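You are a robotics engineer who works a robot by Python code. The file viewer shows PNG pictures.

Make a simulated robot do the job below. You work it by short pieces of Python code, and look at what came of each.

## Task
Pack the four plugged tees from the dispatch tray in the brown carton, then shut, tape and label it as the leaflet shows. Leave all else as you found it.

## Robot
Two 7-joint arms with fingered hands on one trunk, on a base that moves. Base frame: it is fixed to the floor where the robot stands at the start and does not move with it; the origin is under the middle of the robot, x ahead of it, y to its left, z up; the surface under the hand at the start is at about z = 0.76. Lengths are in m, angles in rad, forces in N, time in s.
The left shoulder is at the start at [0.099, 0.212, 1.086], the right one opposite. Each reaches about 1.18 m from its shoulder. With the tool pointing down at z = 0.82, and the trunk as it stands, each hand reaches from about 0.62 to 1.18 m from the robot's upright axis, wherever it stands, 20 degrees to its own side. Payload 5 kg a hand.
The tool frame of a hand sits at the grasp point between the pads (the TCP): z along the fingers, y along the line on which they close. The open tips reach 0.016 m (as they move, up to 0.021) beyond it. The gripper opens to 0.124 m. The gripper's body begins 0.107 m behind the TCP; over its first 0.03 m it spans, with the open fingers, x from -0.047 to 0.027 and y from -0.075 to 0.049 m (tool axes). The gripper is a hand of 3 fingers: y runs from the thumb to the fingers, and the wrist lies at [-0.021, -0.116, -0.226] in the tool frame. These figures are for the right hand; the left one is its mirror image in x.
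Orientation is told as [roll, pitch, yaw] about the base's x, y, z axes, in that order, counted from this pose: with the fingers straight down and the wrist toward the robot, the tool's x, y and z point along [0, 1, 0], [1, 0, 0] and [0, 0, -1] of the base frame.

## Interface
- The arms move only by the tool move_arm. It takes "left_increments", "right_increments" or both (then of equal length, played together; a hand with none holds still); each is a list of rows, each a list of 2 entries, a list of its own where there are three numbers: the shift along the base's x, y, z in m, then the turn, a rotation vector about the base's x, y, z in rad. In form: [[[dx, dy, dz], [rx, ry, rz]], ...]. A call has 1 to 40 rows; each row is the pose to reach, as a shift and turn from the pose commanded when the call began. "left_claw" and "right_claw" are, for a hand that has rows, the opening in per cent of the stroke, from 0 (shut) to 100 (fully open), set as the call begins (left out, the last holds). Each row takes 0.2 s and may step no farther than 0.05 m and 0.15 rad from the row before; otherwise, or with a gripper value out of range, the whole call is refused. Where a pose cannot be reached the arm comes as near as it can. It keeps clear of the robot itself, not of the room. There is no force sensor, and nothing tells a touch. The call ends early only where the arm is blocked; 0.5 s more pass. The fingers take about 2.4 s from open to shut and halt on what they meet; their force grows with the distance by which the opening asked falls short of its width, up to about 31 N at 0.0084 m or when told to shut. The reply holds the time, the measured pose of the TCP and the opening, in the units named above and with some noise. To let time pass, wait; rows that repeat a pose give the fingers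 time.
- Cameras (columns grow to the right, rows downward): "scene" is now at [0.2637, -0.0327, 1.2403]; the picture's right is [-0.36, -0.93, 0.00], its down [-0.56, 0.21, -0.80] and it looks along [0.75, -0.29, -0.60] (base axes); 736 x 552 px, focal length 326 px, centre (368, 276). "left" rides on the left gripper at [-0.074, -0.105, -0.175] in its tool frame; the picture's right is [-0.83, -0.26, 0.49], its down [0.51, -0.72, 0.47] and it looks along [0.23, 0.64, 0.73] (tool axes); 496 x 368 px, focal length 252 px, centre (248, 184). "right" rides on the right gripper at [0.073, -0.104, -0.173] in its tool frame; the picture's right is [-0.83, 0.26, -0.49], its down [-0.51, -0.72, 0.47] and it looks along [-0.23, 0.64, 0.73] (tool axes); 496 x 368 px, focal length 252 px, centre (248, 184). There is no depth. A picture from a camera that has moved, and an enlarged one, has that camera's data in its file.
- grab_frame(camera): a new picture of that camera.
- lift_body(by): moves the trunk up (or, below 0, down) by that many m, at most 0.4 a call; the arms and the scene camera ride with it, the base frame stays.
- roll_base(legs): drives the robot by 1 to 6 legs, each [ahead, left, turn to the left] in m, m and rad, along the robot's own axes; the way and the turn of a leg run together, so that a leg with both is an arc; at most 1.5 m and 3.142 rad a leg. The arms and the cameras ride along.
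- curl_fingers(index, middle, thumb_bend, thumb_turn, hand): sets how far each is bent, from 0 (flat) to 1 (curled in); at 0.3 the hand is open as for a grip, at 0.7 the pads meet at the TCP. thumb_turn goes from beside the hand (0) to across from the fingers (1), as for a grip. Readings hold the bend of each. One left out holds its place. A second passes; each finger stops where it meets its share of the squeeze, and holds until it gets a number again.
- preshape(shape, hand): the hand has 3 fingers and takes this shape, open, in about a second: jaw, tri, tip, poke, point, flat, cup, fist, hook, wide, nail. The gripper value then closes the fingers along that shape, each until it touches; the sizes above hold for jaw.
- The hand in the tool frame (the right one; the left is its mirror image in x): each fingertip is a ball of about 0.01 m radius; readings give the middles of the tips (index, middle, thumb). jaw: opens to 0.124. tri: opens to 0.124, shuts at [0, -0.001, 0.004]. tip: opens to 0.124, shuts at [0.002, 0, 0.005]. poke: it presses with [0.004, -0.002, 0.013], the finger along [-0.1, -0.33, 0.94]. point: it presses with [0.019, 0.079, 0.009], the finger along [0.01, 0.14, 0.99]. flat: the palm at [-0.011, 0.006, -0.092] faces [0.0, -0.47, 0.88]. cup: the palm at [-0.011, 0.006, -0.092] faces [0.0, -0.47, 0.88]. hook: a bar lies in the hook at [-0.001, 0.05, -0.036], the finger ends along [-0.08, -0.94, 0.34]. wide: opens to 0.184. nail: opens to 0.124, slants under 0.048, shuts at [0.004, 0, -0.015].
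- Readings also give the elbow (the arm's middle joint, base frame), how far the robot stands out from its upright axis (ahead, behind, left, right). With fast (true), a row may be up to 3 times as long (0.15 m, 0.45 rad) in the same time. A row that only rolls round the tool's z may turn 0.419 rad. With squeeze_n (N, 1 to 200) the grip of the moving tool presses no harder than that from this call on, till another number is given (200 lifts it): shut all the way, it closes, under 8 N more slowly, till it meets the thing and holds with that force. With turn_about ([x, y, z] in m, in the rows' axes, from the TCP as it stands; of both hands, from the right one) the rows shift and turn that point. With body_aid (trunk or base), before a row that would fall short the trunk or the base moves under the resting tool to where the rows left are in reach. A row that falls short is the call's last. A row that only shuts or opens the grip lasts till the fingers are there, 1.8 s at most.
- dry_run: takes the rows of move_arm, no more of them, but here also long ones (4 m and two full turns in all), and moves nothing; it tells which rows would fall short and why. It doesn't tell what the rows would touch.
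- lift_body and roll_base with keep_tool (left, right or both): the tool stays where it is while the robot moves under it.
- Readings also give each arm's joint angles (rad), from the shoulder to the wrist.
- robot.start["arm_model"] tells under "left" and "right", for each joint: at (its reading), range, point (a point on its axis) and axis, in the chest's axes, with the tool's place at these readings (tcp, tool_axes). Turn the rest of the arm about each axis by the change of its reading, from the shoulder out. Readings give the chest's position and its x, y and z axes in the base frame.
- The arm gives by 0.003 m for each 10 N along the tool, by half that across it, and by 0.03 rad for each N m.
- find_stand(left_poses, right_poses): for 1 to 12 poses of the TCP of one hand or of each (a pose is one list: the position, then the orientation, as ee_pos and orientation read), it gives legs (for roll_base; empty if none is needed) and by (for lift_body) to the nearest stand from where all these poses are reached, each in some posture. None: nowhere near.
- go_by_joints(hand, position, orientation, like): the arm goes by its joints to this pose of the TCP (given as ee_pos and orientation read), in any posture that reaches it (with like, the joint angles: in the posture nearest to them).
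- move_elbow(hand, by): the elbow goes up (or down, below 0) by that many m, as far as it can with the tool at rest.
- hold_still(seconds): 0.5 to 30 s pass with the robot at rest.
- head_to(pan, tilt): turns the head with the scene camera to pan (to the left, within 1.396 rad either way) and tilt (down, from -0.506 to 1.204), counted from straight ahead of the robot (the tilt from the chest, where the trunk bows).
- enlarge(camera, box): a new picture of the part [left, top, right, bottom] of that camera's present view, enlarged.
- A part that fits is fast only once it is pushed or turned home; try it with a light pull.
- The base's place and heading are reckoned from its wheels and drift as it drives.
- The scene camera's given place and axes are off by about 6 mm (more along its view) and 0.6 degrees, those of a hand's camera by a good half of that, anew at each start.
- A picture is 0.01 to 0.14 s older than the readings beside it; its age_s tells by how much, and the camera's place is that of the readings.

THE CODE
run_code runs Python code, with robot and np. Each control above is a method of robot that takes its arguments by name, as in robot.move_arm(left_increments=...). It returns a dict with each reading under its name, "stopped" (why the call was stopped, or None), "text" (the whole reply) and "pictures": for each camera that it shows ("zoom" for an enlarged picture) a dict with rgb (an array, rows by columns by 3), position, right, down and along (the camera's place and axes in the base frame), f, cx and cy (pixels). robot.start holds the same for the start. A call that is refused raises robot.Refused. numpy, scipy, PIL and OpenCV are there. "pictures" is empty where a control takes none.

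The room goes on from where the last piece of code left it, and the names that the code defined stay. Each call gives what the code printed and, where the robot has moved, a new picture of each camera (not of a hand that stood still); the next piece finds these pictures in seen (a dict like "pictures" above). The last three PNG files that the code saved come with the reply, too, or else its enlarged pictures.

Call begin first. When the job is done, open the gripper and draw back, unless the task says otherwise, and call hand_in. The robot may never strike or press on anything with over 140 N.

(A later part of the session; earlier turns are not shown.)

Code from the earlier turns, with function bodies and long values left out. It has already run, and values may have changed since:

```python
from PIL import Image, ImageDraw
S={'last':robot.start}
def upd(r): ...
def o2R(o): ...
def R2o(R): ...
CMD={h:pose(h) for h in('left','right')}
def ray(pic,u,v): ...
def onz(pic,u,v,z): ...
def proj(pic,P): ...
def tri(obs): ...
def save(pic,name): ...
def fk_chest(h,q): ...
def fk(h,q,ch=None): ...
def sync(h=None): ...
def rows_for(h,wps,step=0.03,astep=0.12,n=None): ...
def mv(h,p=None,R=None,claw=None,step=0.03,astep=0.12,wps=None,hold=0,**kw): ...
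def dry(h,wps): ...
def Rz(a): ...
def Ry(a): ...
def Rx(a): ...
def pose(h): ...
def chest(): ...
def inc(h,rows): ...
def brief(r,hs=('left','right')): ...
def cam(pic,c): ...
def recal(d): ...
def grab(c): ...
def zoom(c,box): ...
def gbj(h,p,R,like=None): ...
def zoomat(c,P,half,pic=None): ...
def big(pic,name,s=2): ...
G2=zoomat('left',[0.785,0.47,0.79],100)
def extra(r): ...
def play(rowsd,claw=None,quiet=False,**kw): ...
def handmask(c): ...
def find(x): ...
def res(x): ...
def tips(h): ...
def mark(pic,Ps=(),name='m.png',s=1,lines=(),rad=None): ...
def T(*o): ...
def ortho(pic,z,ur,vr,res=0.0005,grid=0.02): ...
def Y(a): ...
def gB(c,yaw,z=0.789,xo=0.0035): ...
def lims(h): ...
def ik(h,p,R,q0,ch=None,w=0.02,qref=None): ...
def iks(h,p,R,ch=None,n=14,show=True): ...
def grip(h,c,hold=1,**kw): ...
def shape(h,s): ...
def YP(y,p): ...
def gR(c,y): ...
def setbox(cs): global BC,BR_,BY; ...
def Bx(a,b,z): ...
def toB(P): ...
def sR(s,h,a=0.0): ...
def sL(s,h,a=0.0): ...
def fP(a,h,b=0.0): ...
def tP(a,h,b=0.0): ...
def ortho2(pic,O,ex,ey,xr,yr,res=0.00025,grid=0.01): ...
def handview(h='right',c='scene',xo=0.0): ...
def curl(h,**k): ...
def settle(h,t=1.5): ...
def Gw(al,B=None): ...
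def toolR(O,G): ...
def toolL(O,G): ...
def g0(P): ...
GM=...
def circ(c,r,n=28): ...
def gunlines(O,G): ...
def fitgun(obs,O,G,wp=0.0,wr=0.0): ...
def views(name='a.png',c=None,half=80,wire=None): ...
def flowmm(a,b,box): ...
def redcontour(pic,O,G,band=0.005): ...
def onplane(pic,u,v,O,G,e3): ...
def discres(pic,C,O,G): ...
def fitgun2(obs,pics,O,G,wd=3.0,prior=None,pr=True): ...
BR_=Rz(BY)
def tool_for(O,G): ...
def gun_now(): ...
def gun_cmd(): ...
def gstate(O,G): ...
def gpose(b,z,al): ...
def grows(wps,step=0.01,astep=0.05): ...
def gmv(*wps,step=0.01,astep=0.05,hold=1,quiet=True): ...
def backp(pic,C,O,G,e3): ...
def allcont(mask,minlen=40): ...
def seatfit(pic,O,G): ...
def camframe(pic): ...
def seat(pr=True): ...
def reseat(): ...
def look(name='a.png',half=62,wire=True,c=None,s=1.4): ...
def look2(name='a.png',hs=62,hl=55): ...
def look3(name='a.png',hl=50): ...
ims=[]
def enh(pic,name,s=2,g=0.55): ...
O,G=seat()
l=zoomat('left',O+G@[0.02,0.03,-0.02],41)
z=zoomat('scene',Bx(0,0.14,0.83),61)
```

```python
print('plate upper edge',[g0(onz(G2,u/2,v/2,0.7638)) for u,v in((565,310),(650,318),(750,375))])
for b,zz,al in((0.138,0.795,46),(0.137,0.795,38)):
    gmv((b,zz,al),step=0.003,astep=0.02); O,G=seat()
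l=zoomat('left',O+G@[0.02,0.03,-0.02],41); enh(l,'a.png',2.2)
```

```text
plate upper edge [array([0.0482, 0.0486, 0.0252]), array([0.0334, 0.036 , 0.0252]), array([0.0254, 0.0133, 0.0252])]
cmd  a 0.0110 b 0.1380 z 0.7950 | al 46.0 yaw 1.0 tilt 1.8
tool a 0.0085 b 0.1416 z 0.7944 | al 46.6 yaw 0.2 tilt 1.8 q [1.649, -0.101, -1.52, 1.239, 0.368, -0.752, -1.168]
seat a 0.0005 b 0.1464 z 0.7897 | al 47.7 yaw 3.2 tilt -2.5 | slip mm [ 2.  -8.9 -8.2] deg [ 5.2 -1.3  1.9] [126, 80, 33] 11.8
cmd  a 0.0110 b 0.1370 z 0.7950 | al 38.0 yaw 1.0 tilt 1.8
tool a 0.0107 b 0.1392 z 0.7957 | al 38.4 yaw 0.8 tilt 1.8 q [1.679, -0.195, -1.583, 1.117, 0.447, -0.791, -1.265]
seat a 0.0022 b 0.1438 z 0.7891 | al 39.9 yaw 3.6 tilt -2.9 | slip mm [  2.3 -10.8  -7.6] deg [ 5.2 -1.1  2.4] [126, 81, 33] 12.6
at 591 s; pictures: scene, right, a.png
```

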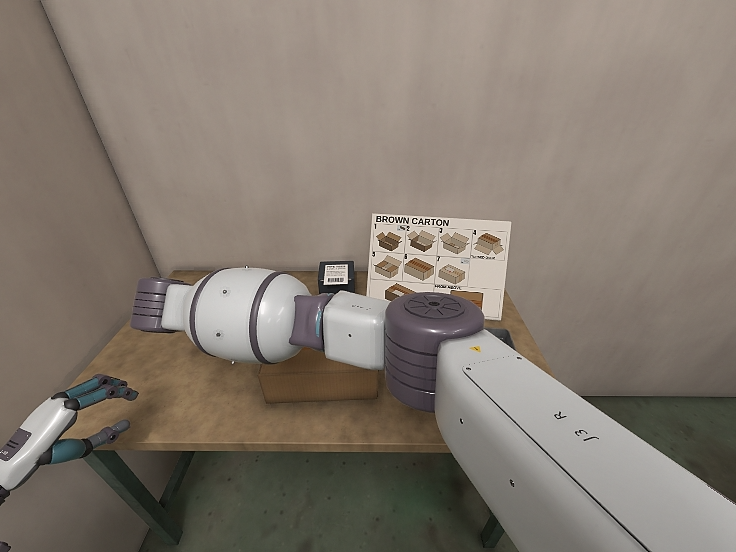

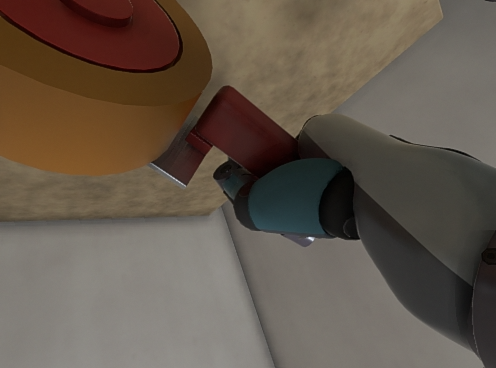

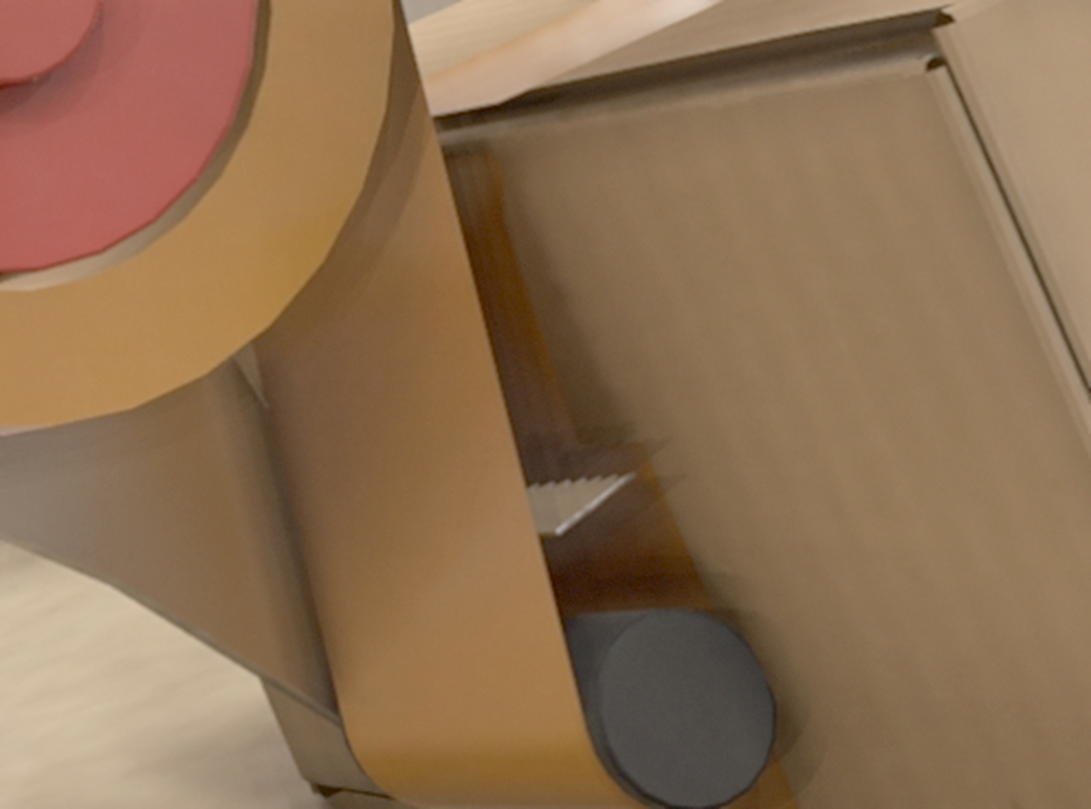

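```python
gmv((0.155,0.793,36),step=0.003,astep=0.02); O,G=seat()
l=zoomat('left',O+G@[0.02,0.03,-0.02],41); enh(l,'a.png',2.2)
```

```text
cmd  a 0.0110 b 0.1550 z 0.7930 | al 36.0 yaw 1.0 tilt 1.8
tool a 0.0126 b 0.1555 z 0.7922 | al 36.3 yaw 0.9 tilt 2.0 q [1.682, -0.267, -1.604, 1.023, 0.468, -0.791, -1.297]
seat a 0.0021 b 0.1573 z 0.7907 | al 36.6 yaw 3.1 tilt -3.1 | slip mm [ 1.7 -5.8 -8.6] deg [ 5.4 -1.4  1.2] [127, 79, 34] 12.9
at 593 s; pictures: scene, right, a.png
```

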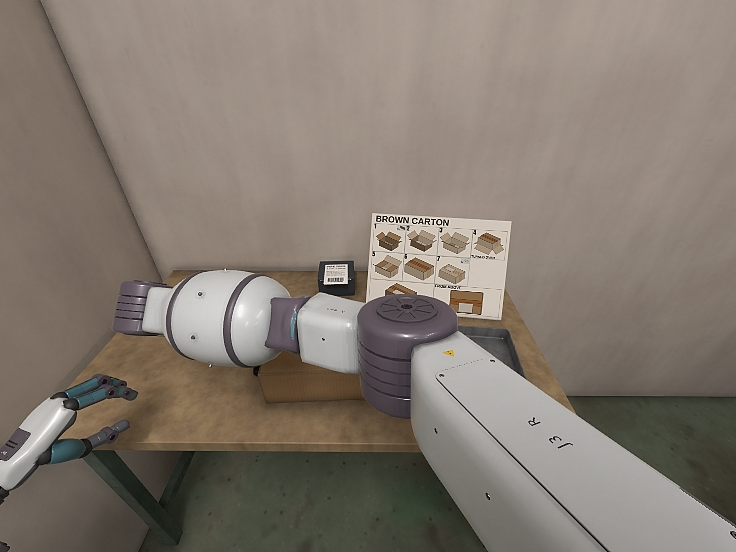

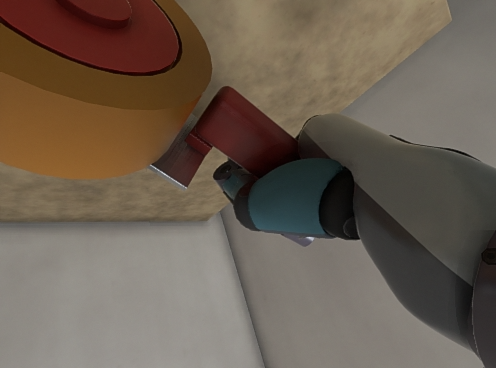

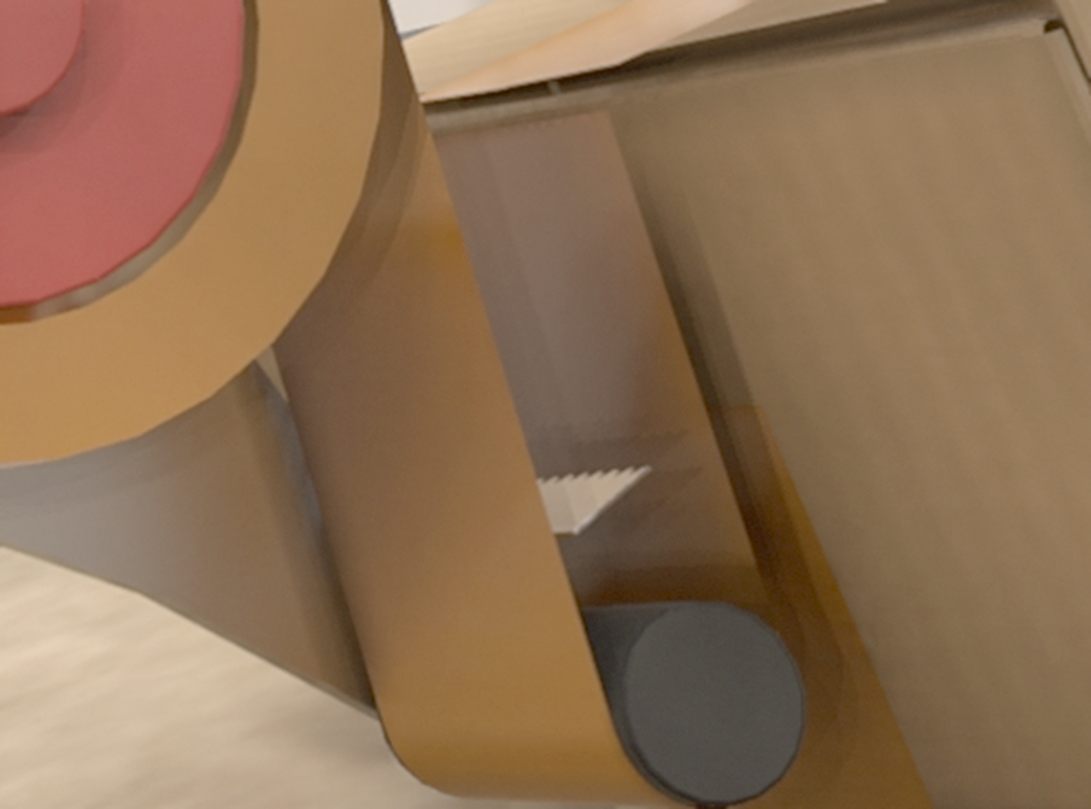

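```python
import inspect
O,G=look3('a.png',60)
s=grab('scene'); save(s,'b.png') if True else None
r=grab('right'); save(r,'c.png')
print(GM)
```

```text
seat a 0.0022 b 0.1573 z 0.7907 | al 36.6 yaw 3.2 tilt -3.0 | slip mm [ 1.6 -5.8 -8.5] deg [ 5.4 -1.3  1.2] [128, 79, 34] 13.1
{'roller': array([ 0.   ,  0.   , -0.026]), 'hub': array([ 0.1056,  0.0596, -0.0283]), 'blade': array([ 0.0117,  0.0258, -0.0253]), 'pl1': array([0.1798, 0.0177, 0.0252]), 'pl2': array([0.1807, 0.073 , 0.0252]), 'hnear': array([ 0.293,  0.031, -0.016]), 'hstart': array([ 0.1644,  0.031 , -0.016 ]), 'butt': array([0.293, 0.031, 0.   ])}
at 593 s; pictures: a.png, b.png, c.png
```

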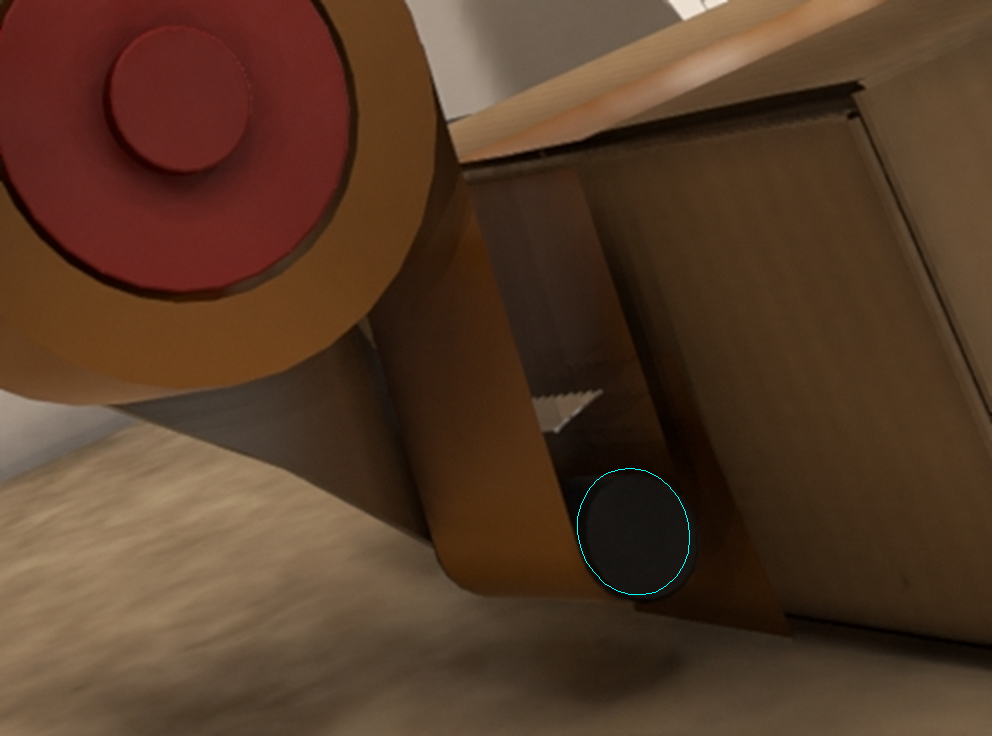

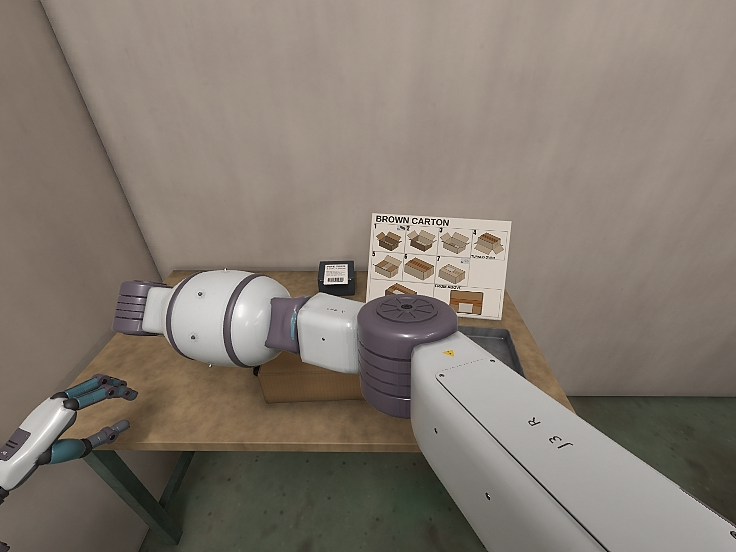

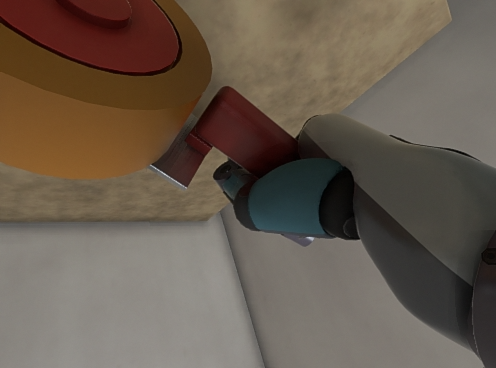

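```python
l=grab('left'); enh(l,'a.png',2)
cp,cR=camframe(l); print(toB(cp), BR_.T@l['along'])
p,R=pose('left'); print(p,toB(p),R2o(R), (BR_.T@R).round(2))
print(S['last']['left_joint angles'], S['last']['right_joint angles'])
```

```text
[-0.3902  0.3809  0.9183] [ 0.985  -0.1722  0.0122]
[0.4119 0.4787 0.8792] [-0.1748  0.3625  0.8792] [-0.22  -0.886 -0.179] [[ 0.4   0.61  0.68]
 [ 0.91 -0.15 -0.39]
 [-0.14  0.77 -0.62]]
[-0.244, 1.133, 0.145, 1.901, 0.716, 0.354, 0.431] [1.682, -0.267, -1.604, 1.023, 0.468, -0.791, -1.297]
at 593 s; pictures: a.png
```

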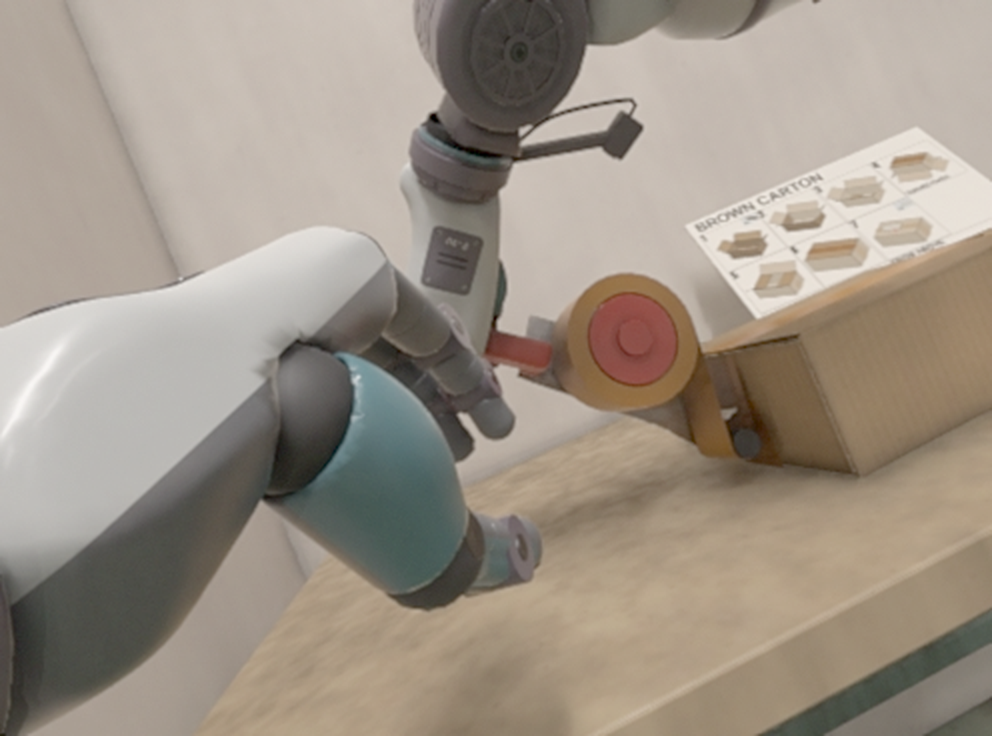

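```python
p,R=CMD['left']; c0=Bx(0,0.15,0.82)
def swing(d,closer=0,dz=0):
    Q=Rz(np.radians(d)); pn=c0+Q@(p-c0)+BR_@[closer,0,dz]; return pn,Q@R
for d,cl,dz in[(27,0.08,-0.02),(27,0.1,-0.03),(22,0.08,-0.02)]:
    pn,Rn=swing(d,cl,dz); q,e,m,pts=ik('left',pn,Rn,S['last']['left_joint angles'])
    print(d,toB(pn),toB(pn+Rn@R.T@(cp-p)),q.round(2),round(e,4),round(m,2))
print(tips('left'))
print(dry('left',[swing(14,0.04,0),swing(27,0.08,-0.02)]))
```

```text
27 [-0.1745  0.2605  0.86  ] [-0.3725  0.1786  0.8983] [ 0.03  0.13  0.27  2.17  0.38 -0.29 -0.01] 0.0 0.34
27 [-0.1545  0.2605  0.85  ] [-0.3525  0.1786  0.8883] [ 0.07  0.13  0.26  2.12  0.37 -0.28 -0.01] 0.0 0.39
22 [-0.1639  0.2822  0.86  ] [-0.3683  0.2179  0.8983] [ 0.01  0.31  0.26  2.12  0.5  -0.23  0.03] 0.0 0.39
[[0.4304 0.4662 0.8981]
 [0.4369 0.4878 0.8963]
 [0.397  0.4807 0.8539]]
every row is in reach
left fingertips at the last pose, as now bent (base frame): [[0.522, 0.248, 0.881], [0.526, 0.27, 0.878], [0.486, 0.254, 0.836]]
at 593 s; pictures: scene
```

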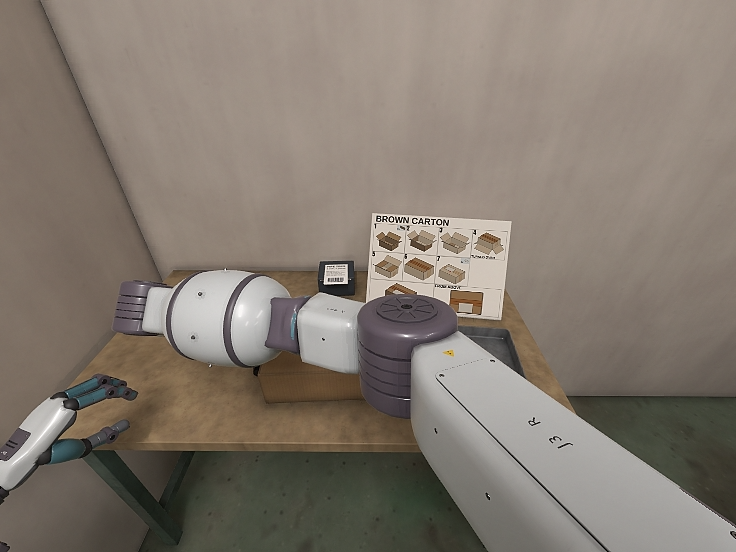

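```python
mv('left',wps=[swing(14,0.04,0),swing(28,0.10,-0.03)],hold=1)
O,G=look3('a.png',60)
l=grab('left'); enh(l,'b.png',1.5)
```

```text
left p [0.4377 0.3722 0.8508] o [-0.222 -0.885  0.313] w 0.0358 err [ 0.9 -1.2  0.8] [-0.001 -0.    -0.   ] elb [-0.246  0.293  0.827] q [0.061, 0.122, 0.246, 2.126, 0.278, -0.272, 0.068]
seat a 0.0018 b 0.1578 z 0.7901 | al 36.4 yaw 3.3 tilt -3.1 | slip mm [ 1.6 -5.5 -8.6] deg [ 5.4 -1.3  1.2] [130, 79, 34] 13.6
at 595 s; pictures: scene, left, a.png, b.png
```

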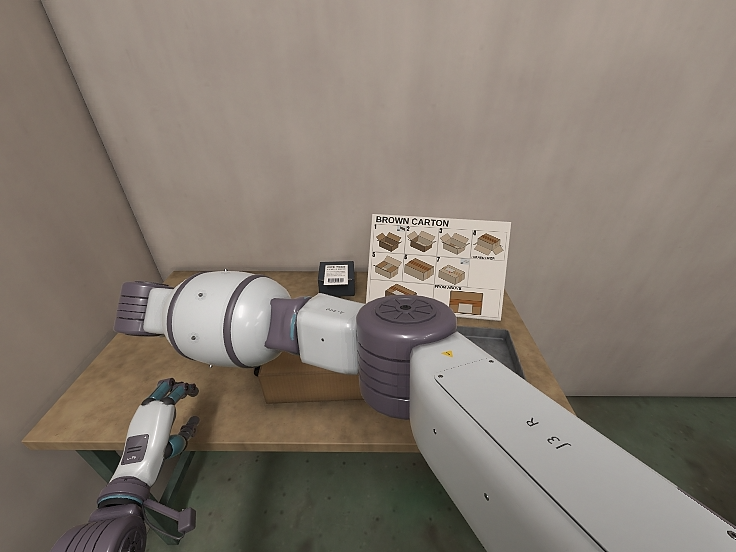

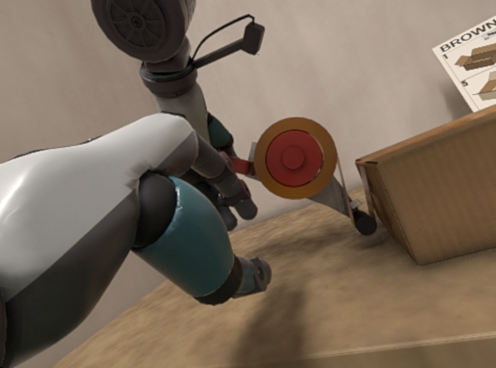

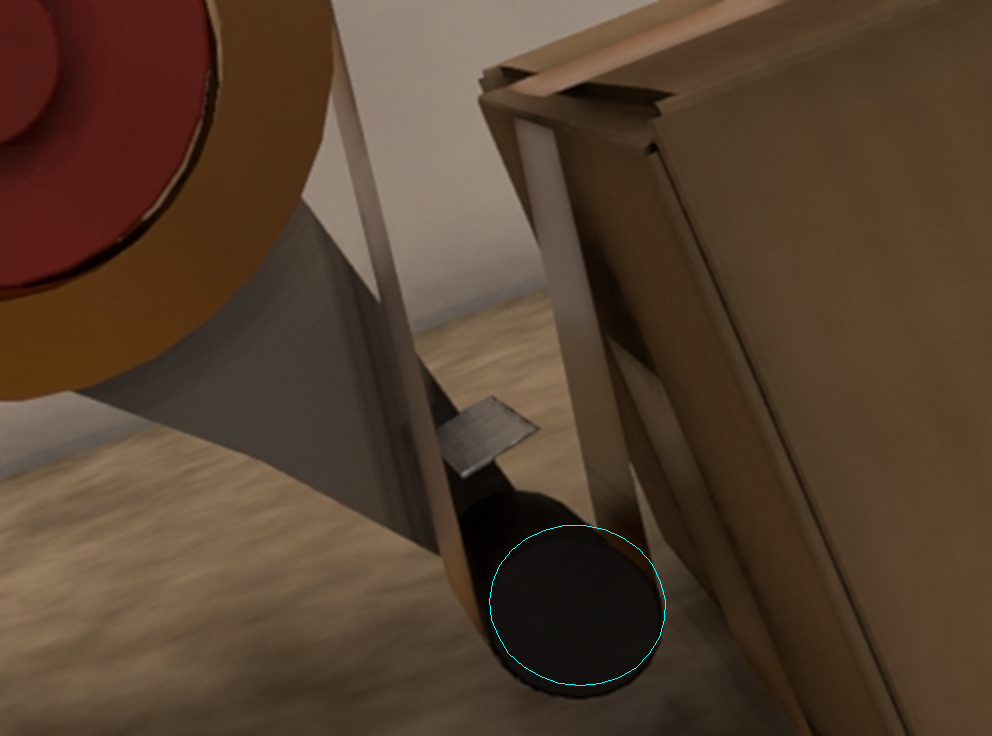

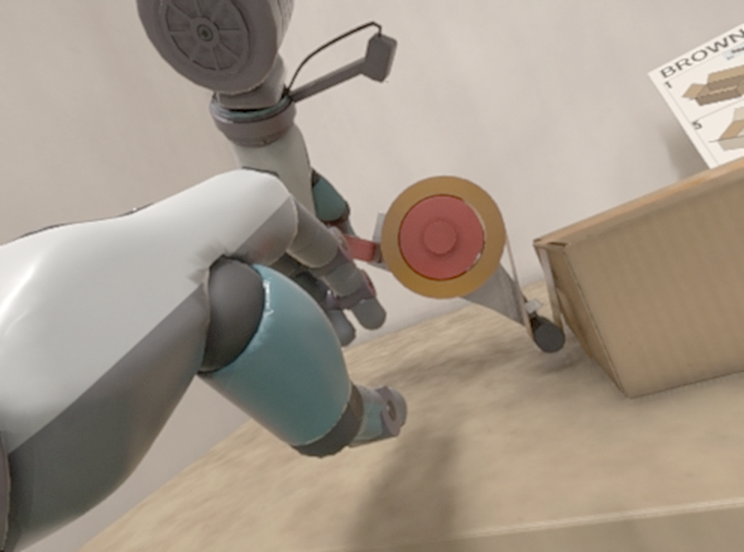

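```python
def side(name=None,half=62,s=1.0):
    O,G=seat(); l=zoomat('left',Bx(0,0.147,0.832),half); S['zl']=l
    im=Image.fromarray(l['rgb'].astype(np.uint8))
    if name: im.resize((int(im.width*2),int(im.height*2)),Image.LANCZOS).save(name)
    d=G.T@(Bx(0,0.132,0.857)-O); print('   edge in gun frame',d[:2].round(4),'D %.4f th %.1f'%(np.hypot(*d[:2]),np.degrees(np.arctan2(d[1],d[0]))))
    return np.array(im)
# plate outline in gun frame
O,G=seat(); zl=S['zl']
def onplane(pic,u,v,P0,n):
    d=pic['along']+pic['right']*(u-pic['cx'])/pic['f']+pic['down']*(v-pic['cy'])/pic['f']; t=((P0-pic['position'])@n)/(d@n); return pic['position']+t*d
for (u,v,e3) in[(300,195,0.025),(415,352,0.025),(510,488,0.025),(540,428,-0.025),(493,397,0.025),(465,477,-0.025),(345,70,-0.024),(465,520,-0.024)]:
    print((u,v),(G.T@(onplane(zl,u/2,v/2,O+G@[0,0,e3],G[:,2])-O)).round(4))
ims=[]
for al in(46,52):
    gmv((0.155,0.793,al)); ims.append(side())
Image.fromarray(np.hstack(ims)).resize((496*3,int(368*1.5)),Image.LANCZOS).save('a.png')
```

```text
seat a 0.0020 b 0.1580 z 0.7901 | al 36.4 yaw 3.3 tilt -3.0 | slip mm [ 1.7 -5.6 -8.4] deg [ 5.4 -1.3  1.2] [125, 79, 34] 12.8
(300, 195) [0.0497 0.0505 0.025 ]
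(415, 352) [0.0245 0.0286 0.025 ]
(510, 488) [0.0038 0.0097 0.025 ]
(540, 428) [ 0.0113  0.0243 -0.025 ]
(493, 397) [0.0104 0.0242 0.025 ]
(465, 477) [ 0.0195  0.0144 -0.025 ]
(345, 70) [ 0.0513  0.0699 -0.024 ]
(465, 520) [ 0.0177  0.0079 -0.024 ]
cmd  a 0.0110 b 0.1550 z 0.7930 | al 46.0 yaw 1.0 tilt 1.8
tool a 0.0093 b 0.1526 z 0.7934 | al 45.9 yaw 0.7 tilt 1.8 q [1.655, -0.136, -1.531, 1.196, 0.384, -0.738, -1.183]
seat a 0.0016 b 0.1557 z 0.7926 | al 46.1 yaw 4.0 tilt -2.9 | slip mm [ 1.5 -5.2 -8.8] deg [ 5.5 -1.5  1.1] [128, 79, 35] 13.6
   edge in gun frame [0.03   0.0614] D 0.0683 th 63.9
cmd  a 0.0110 b 0.1550 z 0.7930 | al 52.0 yaw 1.0 tilt 1.8
tool a 0.0121 b 0.1577 z 0.7948 | al 52.0 yaw 0.7 tilt 1.9 q [1.627, -0.068, -1.484, 1.278, 0.328, -0.698, -1.121]
seat a 0.0012 b 0.1565 z 0.7925 | al 51.9 yaw 4.4 tilt -2.6 | slip mm [ 1.5 -4.6 -9. ] deg [ 5.6 -1.5  0.9] [129, 80, 35] 13.8
   edge in gun frame [0.0357 0.0588] D 0.0688 th 58.7
at 599 s; pictures: scene, right, a.png
```

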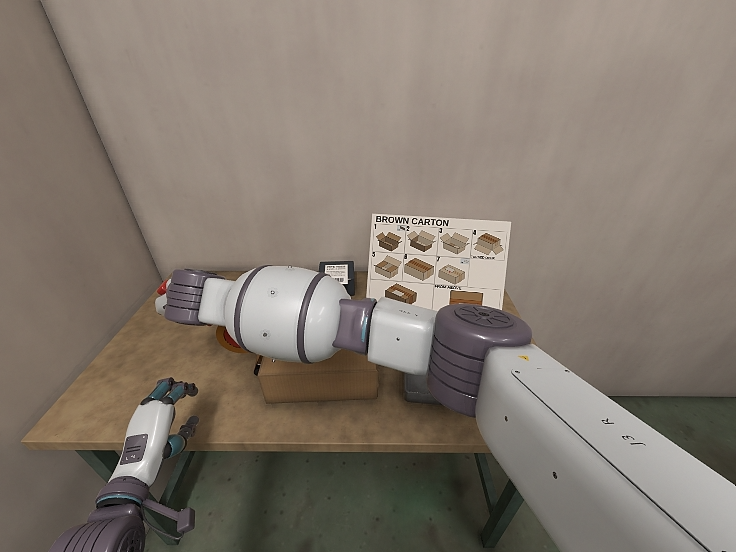

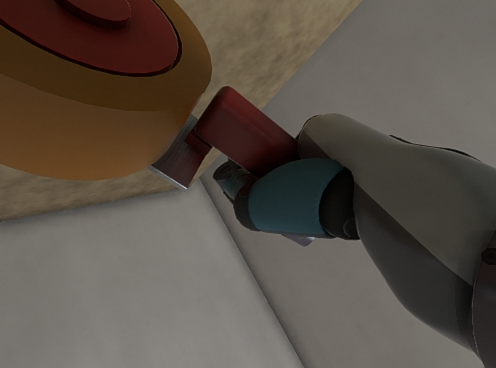

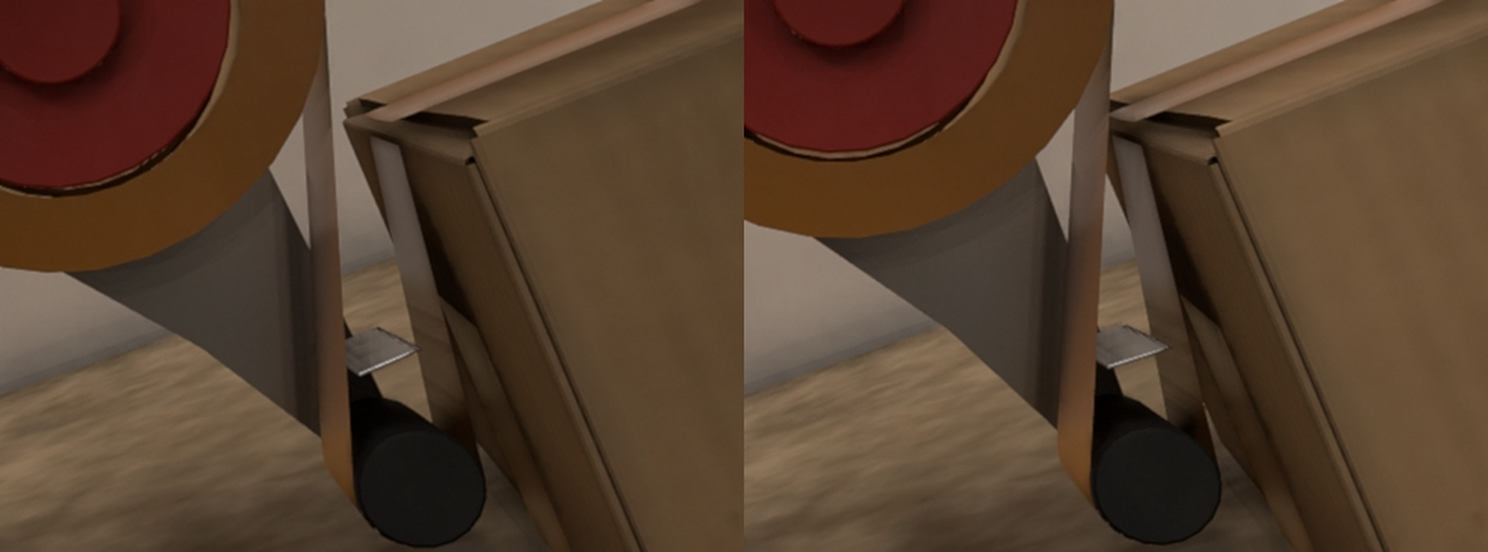

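```python
def strip(ims,name='a.png',s=1.5):
    a=np.hstack(ims); Image.fromarray(a).resize((int(a.shape[1]*s),int(a.shape[0]*s)),Image.LANCZOS).save(name)
ims=[]
for al in(58,63):
    gmv((0.155,0.793,al)); ims.append(side())
strip(ims)
```

```text
cmd  a 0.0110 b 0.1550 z 0.7930 | al 58.0 yaw 1.0 tilt 1.8
tool a 0.0098 b 0.1582 z 0.7940 | al 58.3 yaw 0.5 tilt 1.6 q [1.58, -0.002, -1.419, 1.354, 0.276, -0.653, -1.072]
seat a -0.0011 b 0.1596 z 0.7914 | al 58.6 yaw 4.6 tilt -2.6 | slip mm [ 1.8 -5.9 -9.7] deg [ 5.5 -1.7  1.3] [124, 79, 35] 12.9
   edge in gun frame [0.0417 0.0576] D 0.0711 th 54.1
cmd  a 0.0110 b 0.1550 z 0.7930 | al 63.0 yaw 1.0 tilt 1.8
tool a 0.0076 b 0.1623 z 0.7986 | al 63.8 yaw 0.4 tilt 1.2 q [1.538, 0.044, -1.365, 1.405, 0.236, -0.611, -1.025]
seat a -0.0026 b 0.1676 z 0.7966 | al 64.8 yaw 4.9 tilt -2.2 | slip mm [ 2.5 -7.7 -8.2] deg [ 5.6 -1.3  1.9] [118, 80, 34] 12.8
   edge in gun frame [0.0395 0.0579] D 0.0701 th 55.7
at 601 s; pictures: scene, right, a.png
```

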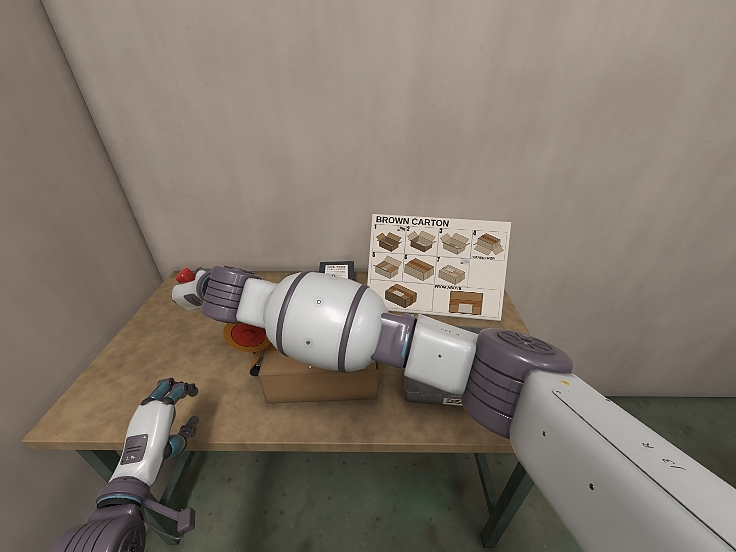

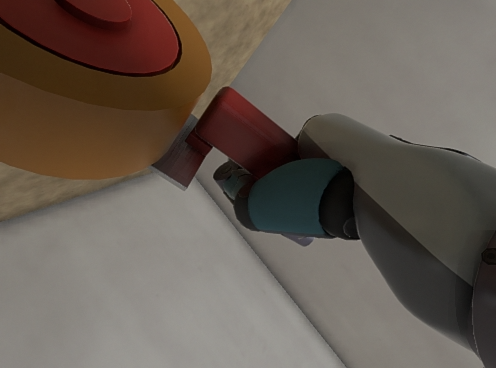

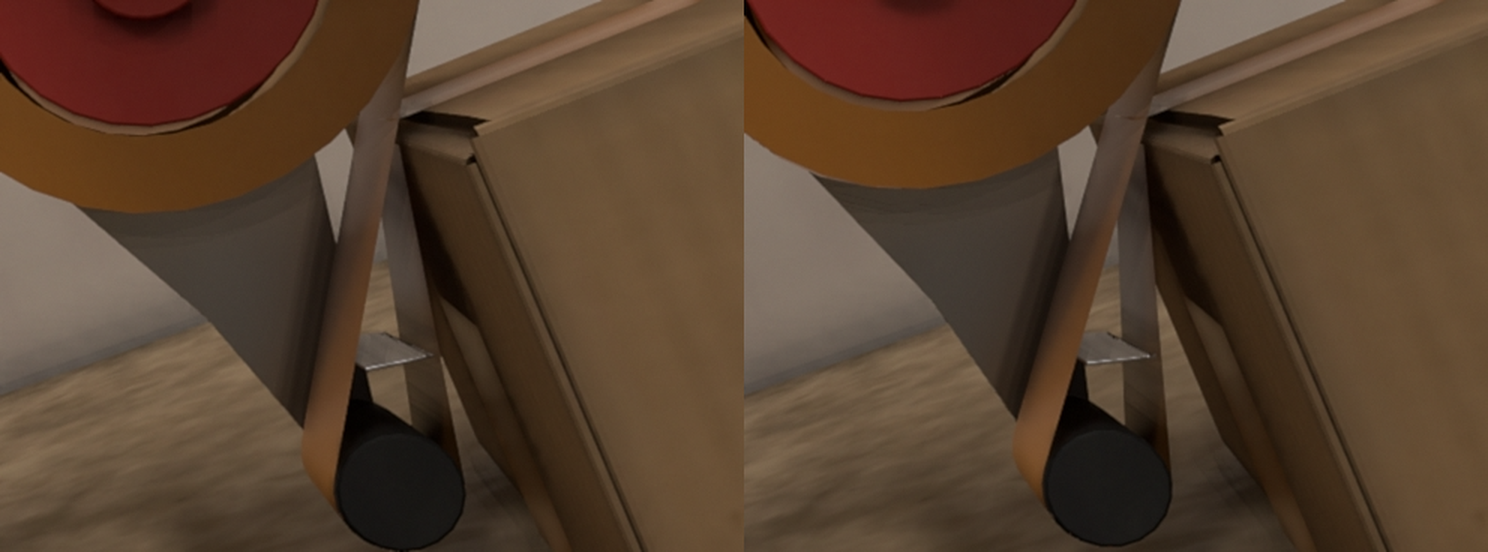

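```python
ims=[]
gmv((0.155,0.801,60)); ims.append(side())
gmv((0.150,0.802,60)); ims.append(side())
strip(ims)
```

```text
cmd  a 0.0110 b 0.1550 z 0.8010 | al 60.0 yaw 1.0 tilt 1.8
tool a 0.0076 b 0.1563 z 0.8007 | al 60.4 yaw 0.6 tilt 1.6 q [1.578, 0.024, -1.407, 1.386, 0.265, -0.637, -1.045]
seat a -0.0014 b 0.1587 z 0.7997 | al 60.8 yaw 4.8 tilt -2.5 | slip mm [  1.9  -6.  -10.3] deg [ 5.5 -1.9  1.4] [121, 79, 34] 12.4
   edge in gun frame [0.0371 0.0512] D 0.0632 th 54.1
cmd  a 0.0110 b 0.1500 z 0.8020 | al 60.0 yaw 1.0 tilt 1.8
tool a 0.0090 b 0.1558 z 0.8022 | al 60.8 yaw 0.4 tilt 1.5 q [1.571, 0.031, -1.395, 1.393, 0.269, -0.639, -1.051]
seat a -0.0028 b 0.1600 z 0.8000 | al 61.9 yaw 4.7 tilt -2.6 | slip mm [ 2.3 -8.2 -9.7] deg [ 5.4 -1.7  1.9] [118, 79, 34] 12.4
   edge in gun frame [0.0371 0.0516] D 0.0636 th 54.3
at 603 s; pictures: scene, right, a.png
```

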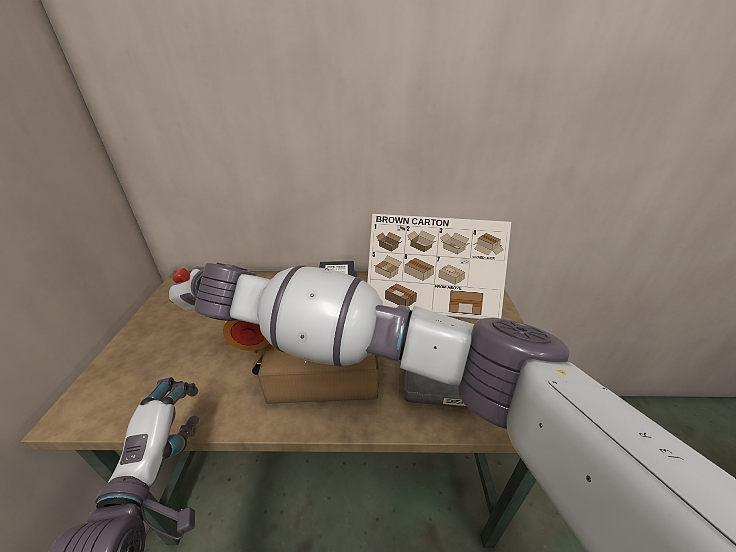

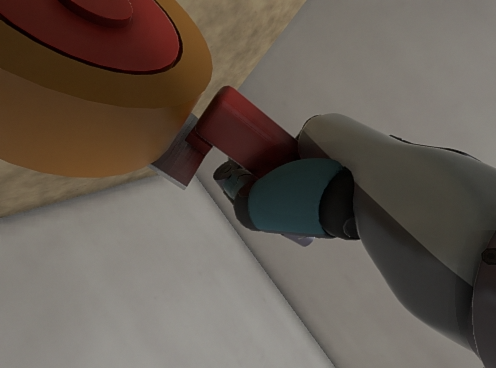

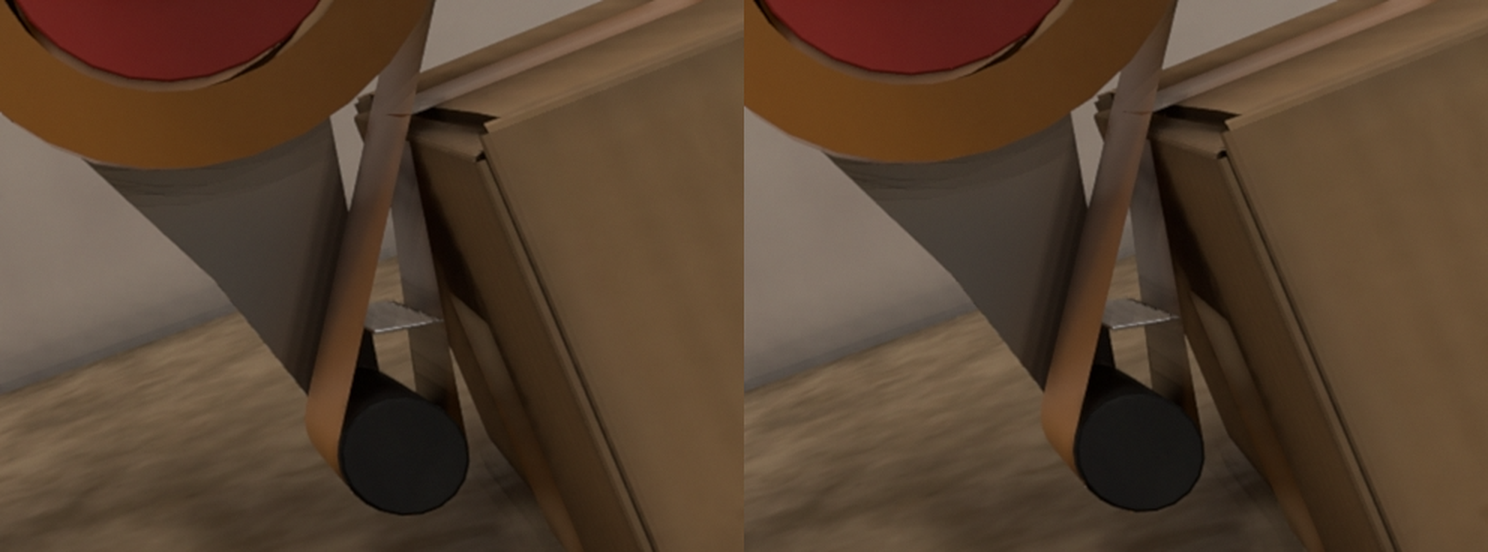

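```python
l=zoomat('left',Bx(-0.01,0.142,0.83),41); enh(l,'a.png',2.4); print(l['rgb'].shape)
z=zoomat('scene',Bx(0,0.14,0.83),61); enh(z,'b.png',1.3)
```

```text
(368, 496, 3)
at 603 s; pictures: a.png, b.png
```

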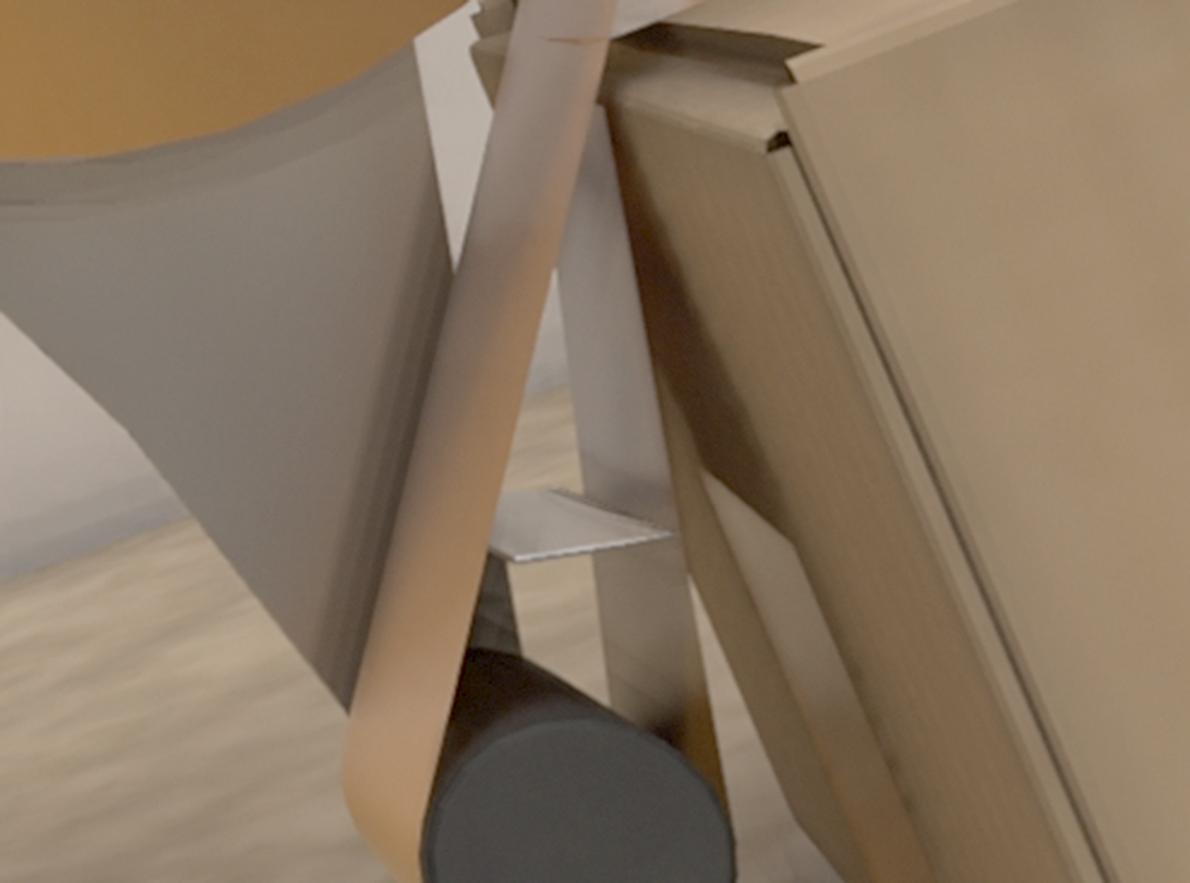

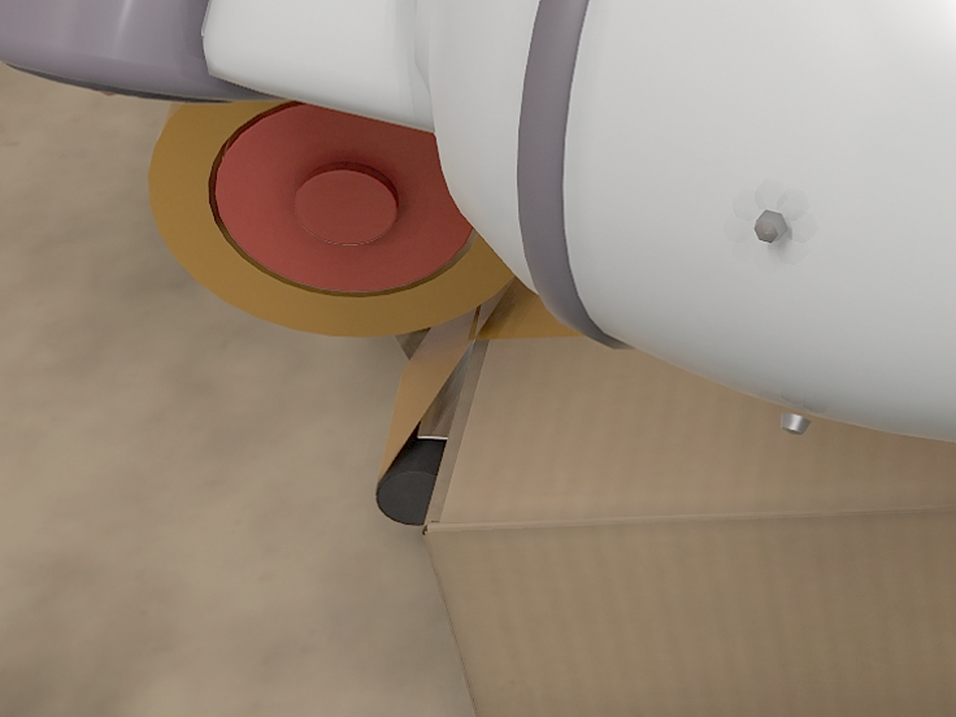

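```python
ims=[]
gmv((0.155,0.801,55),(0.155,0.801,42)); ims.append(side())
gmv((0.155,0.812,42)); ims.append(side())
strip(ims)
```

```text
cmd  a 0.0110 b 0.1550 z 0.8010 | al 42.0 yaw 1.0 tilt 1.8
tool a 0.0112 b 0.1569 z 0.8002 | al 42.3 yaw 1.0 tilt 2.0 q [1.679, -0.185, -1.567, 1.136, 0.426, -0.757, -1.222]
seat a 0.0028 b 0.1558 z 0.7988 | al 42.2 yaw 3.8 tilt -3.0 | slip mm [ 1.3 -4.6 -9.1] deg [ 5.5 -1.6  1. ] [127, 79, 35] 13.7
   edge in gun frame [0.0215 0.0587] D 0.0625 th 69.9
cmd  a 0.0110 b 0.1550 z 0.8120 | al 42.0 yaw 1.0 tilt 1.8
tool a 0.0126 b 0.1547 z 0.8119 | al 42.3 yaw 1.1 tilt 2.0 q [1.693, -0.18, -1.562, 1.148, 0.443, -0.768, -1.227]
seat a 0.0020 b 0.1563 z 0.8107 | al 42.3 yaw 3.9 tilt -3.0 | slip mm [ 1.4 -4.6 -9. ] deg [ 5.5 -1.5  1. ] [128, 79, 35] 13.5
   edge in gun frame [0.0132 0.0502] D 0.0519 th 75.3
at 606 s; pictures: scene, right, a.png
```

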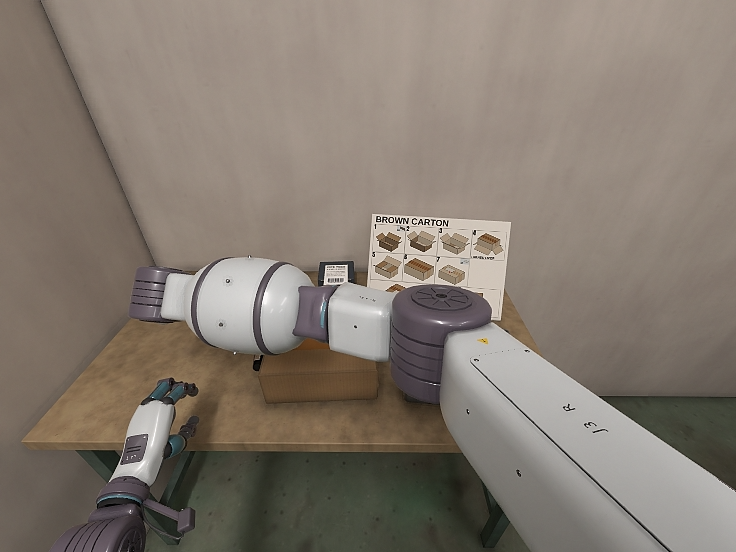

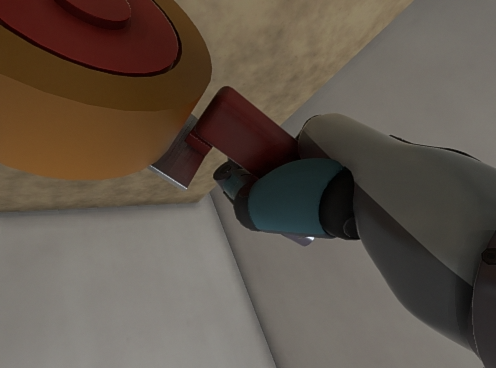

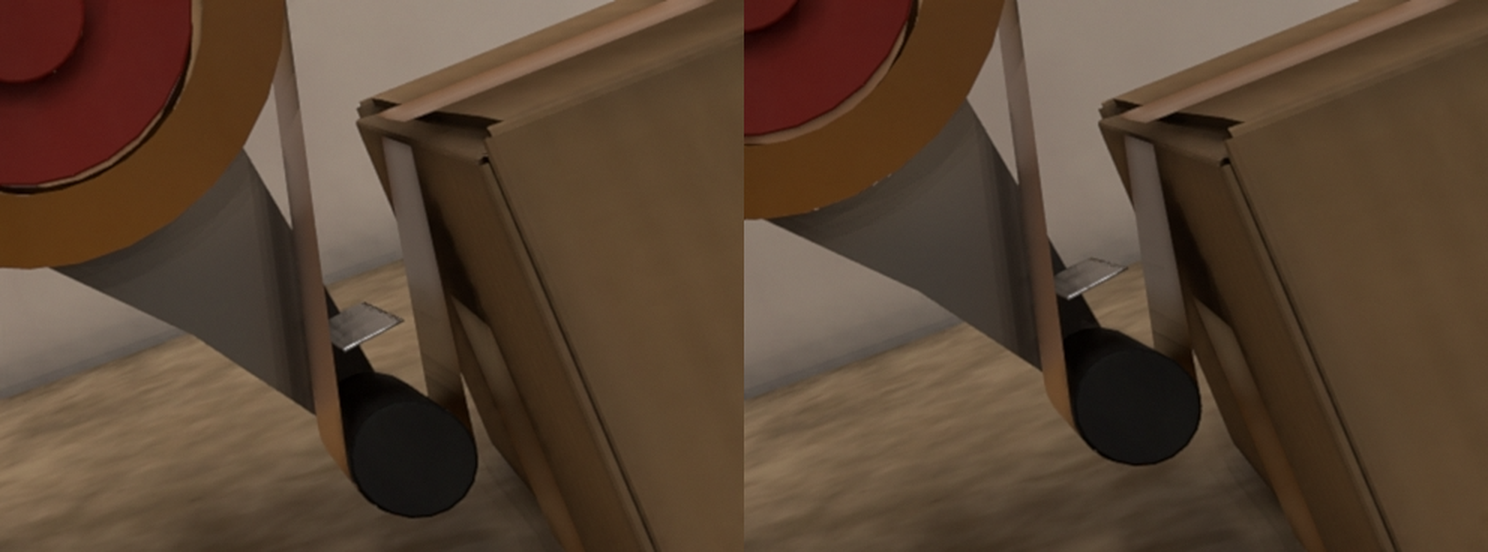

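```python
import io,contextlib
def gq(*wps,**k):
    with contextlib.redirect_stdout(io.StringIO()): r=gmv(*wps,**k)
    O,G=seat(False); Oc,Gc=gun_cmd(); d=BR_.T@(O-Oc); e=G.T@(Bx(0,0.132,0.857)-O)
    Gb=BR_.T@G; al=np.degrees(np.arctan2(Gb[2,0],Gb[1,0]))
    print(wps[-1],'ok' if S['ok'] else 'STOP','| dev b %.1f z %.1f al %.1f'%(d[1]*1e3,d[2]*1e3,al-wps[-1][2]),'| edge',e[:2].round(4),'D %.4f'%np.hypot(*e[:2]))
    return O,G
for z in(0.812,0.806,0.800,0.794,0.788):
    gq((0.155,z,42))
side('a.png');
```

```text
(0.155, 0.812, 42) ok | dev b 1.3 z -1.3 al 0.3 | edge [0.0132 0.0503] D 0.0520
(0.155, 0.806, 42) ok | dev b 1.8 z -2.4 al 0.3 | edge [0.0176 0.0558] D 0.0585
(0.155, 0.8, 42) ok | dev b 3.2 z -2.3 al 0.3 | edge [0.0205 0.061 ] D 0.0644
(0.155, 0.794, 42) ok | dev b 2.5 z -0.9 al 0.3 | edge [0.0242 0.0639] D 0.0683
(0.155, 0.788, 42) ok | dev b 3.4 z -2.9 al 0.3 | edge [0.0289 0.0706] D 0.0763
seat a 0.0021 b 0.1586 z 0.7850 | al 42.4 yaw 4.0 tilt -2.9 | slip mm [ 1.5 -4.9 -8.6] deg [ 5.5 -1.4  1. ] [127, 79, 34] 13.2
   edge in gun frame [0.0289 0.0708] D 0.0764 th 67.8
at 610 s; pictures: scene, right, a.png
```

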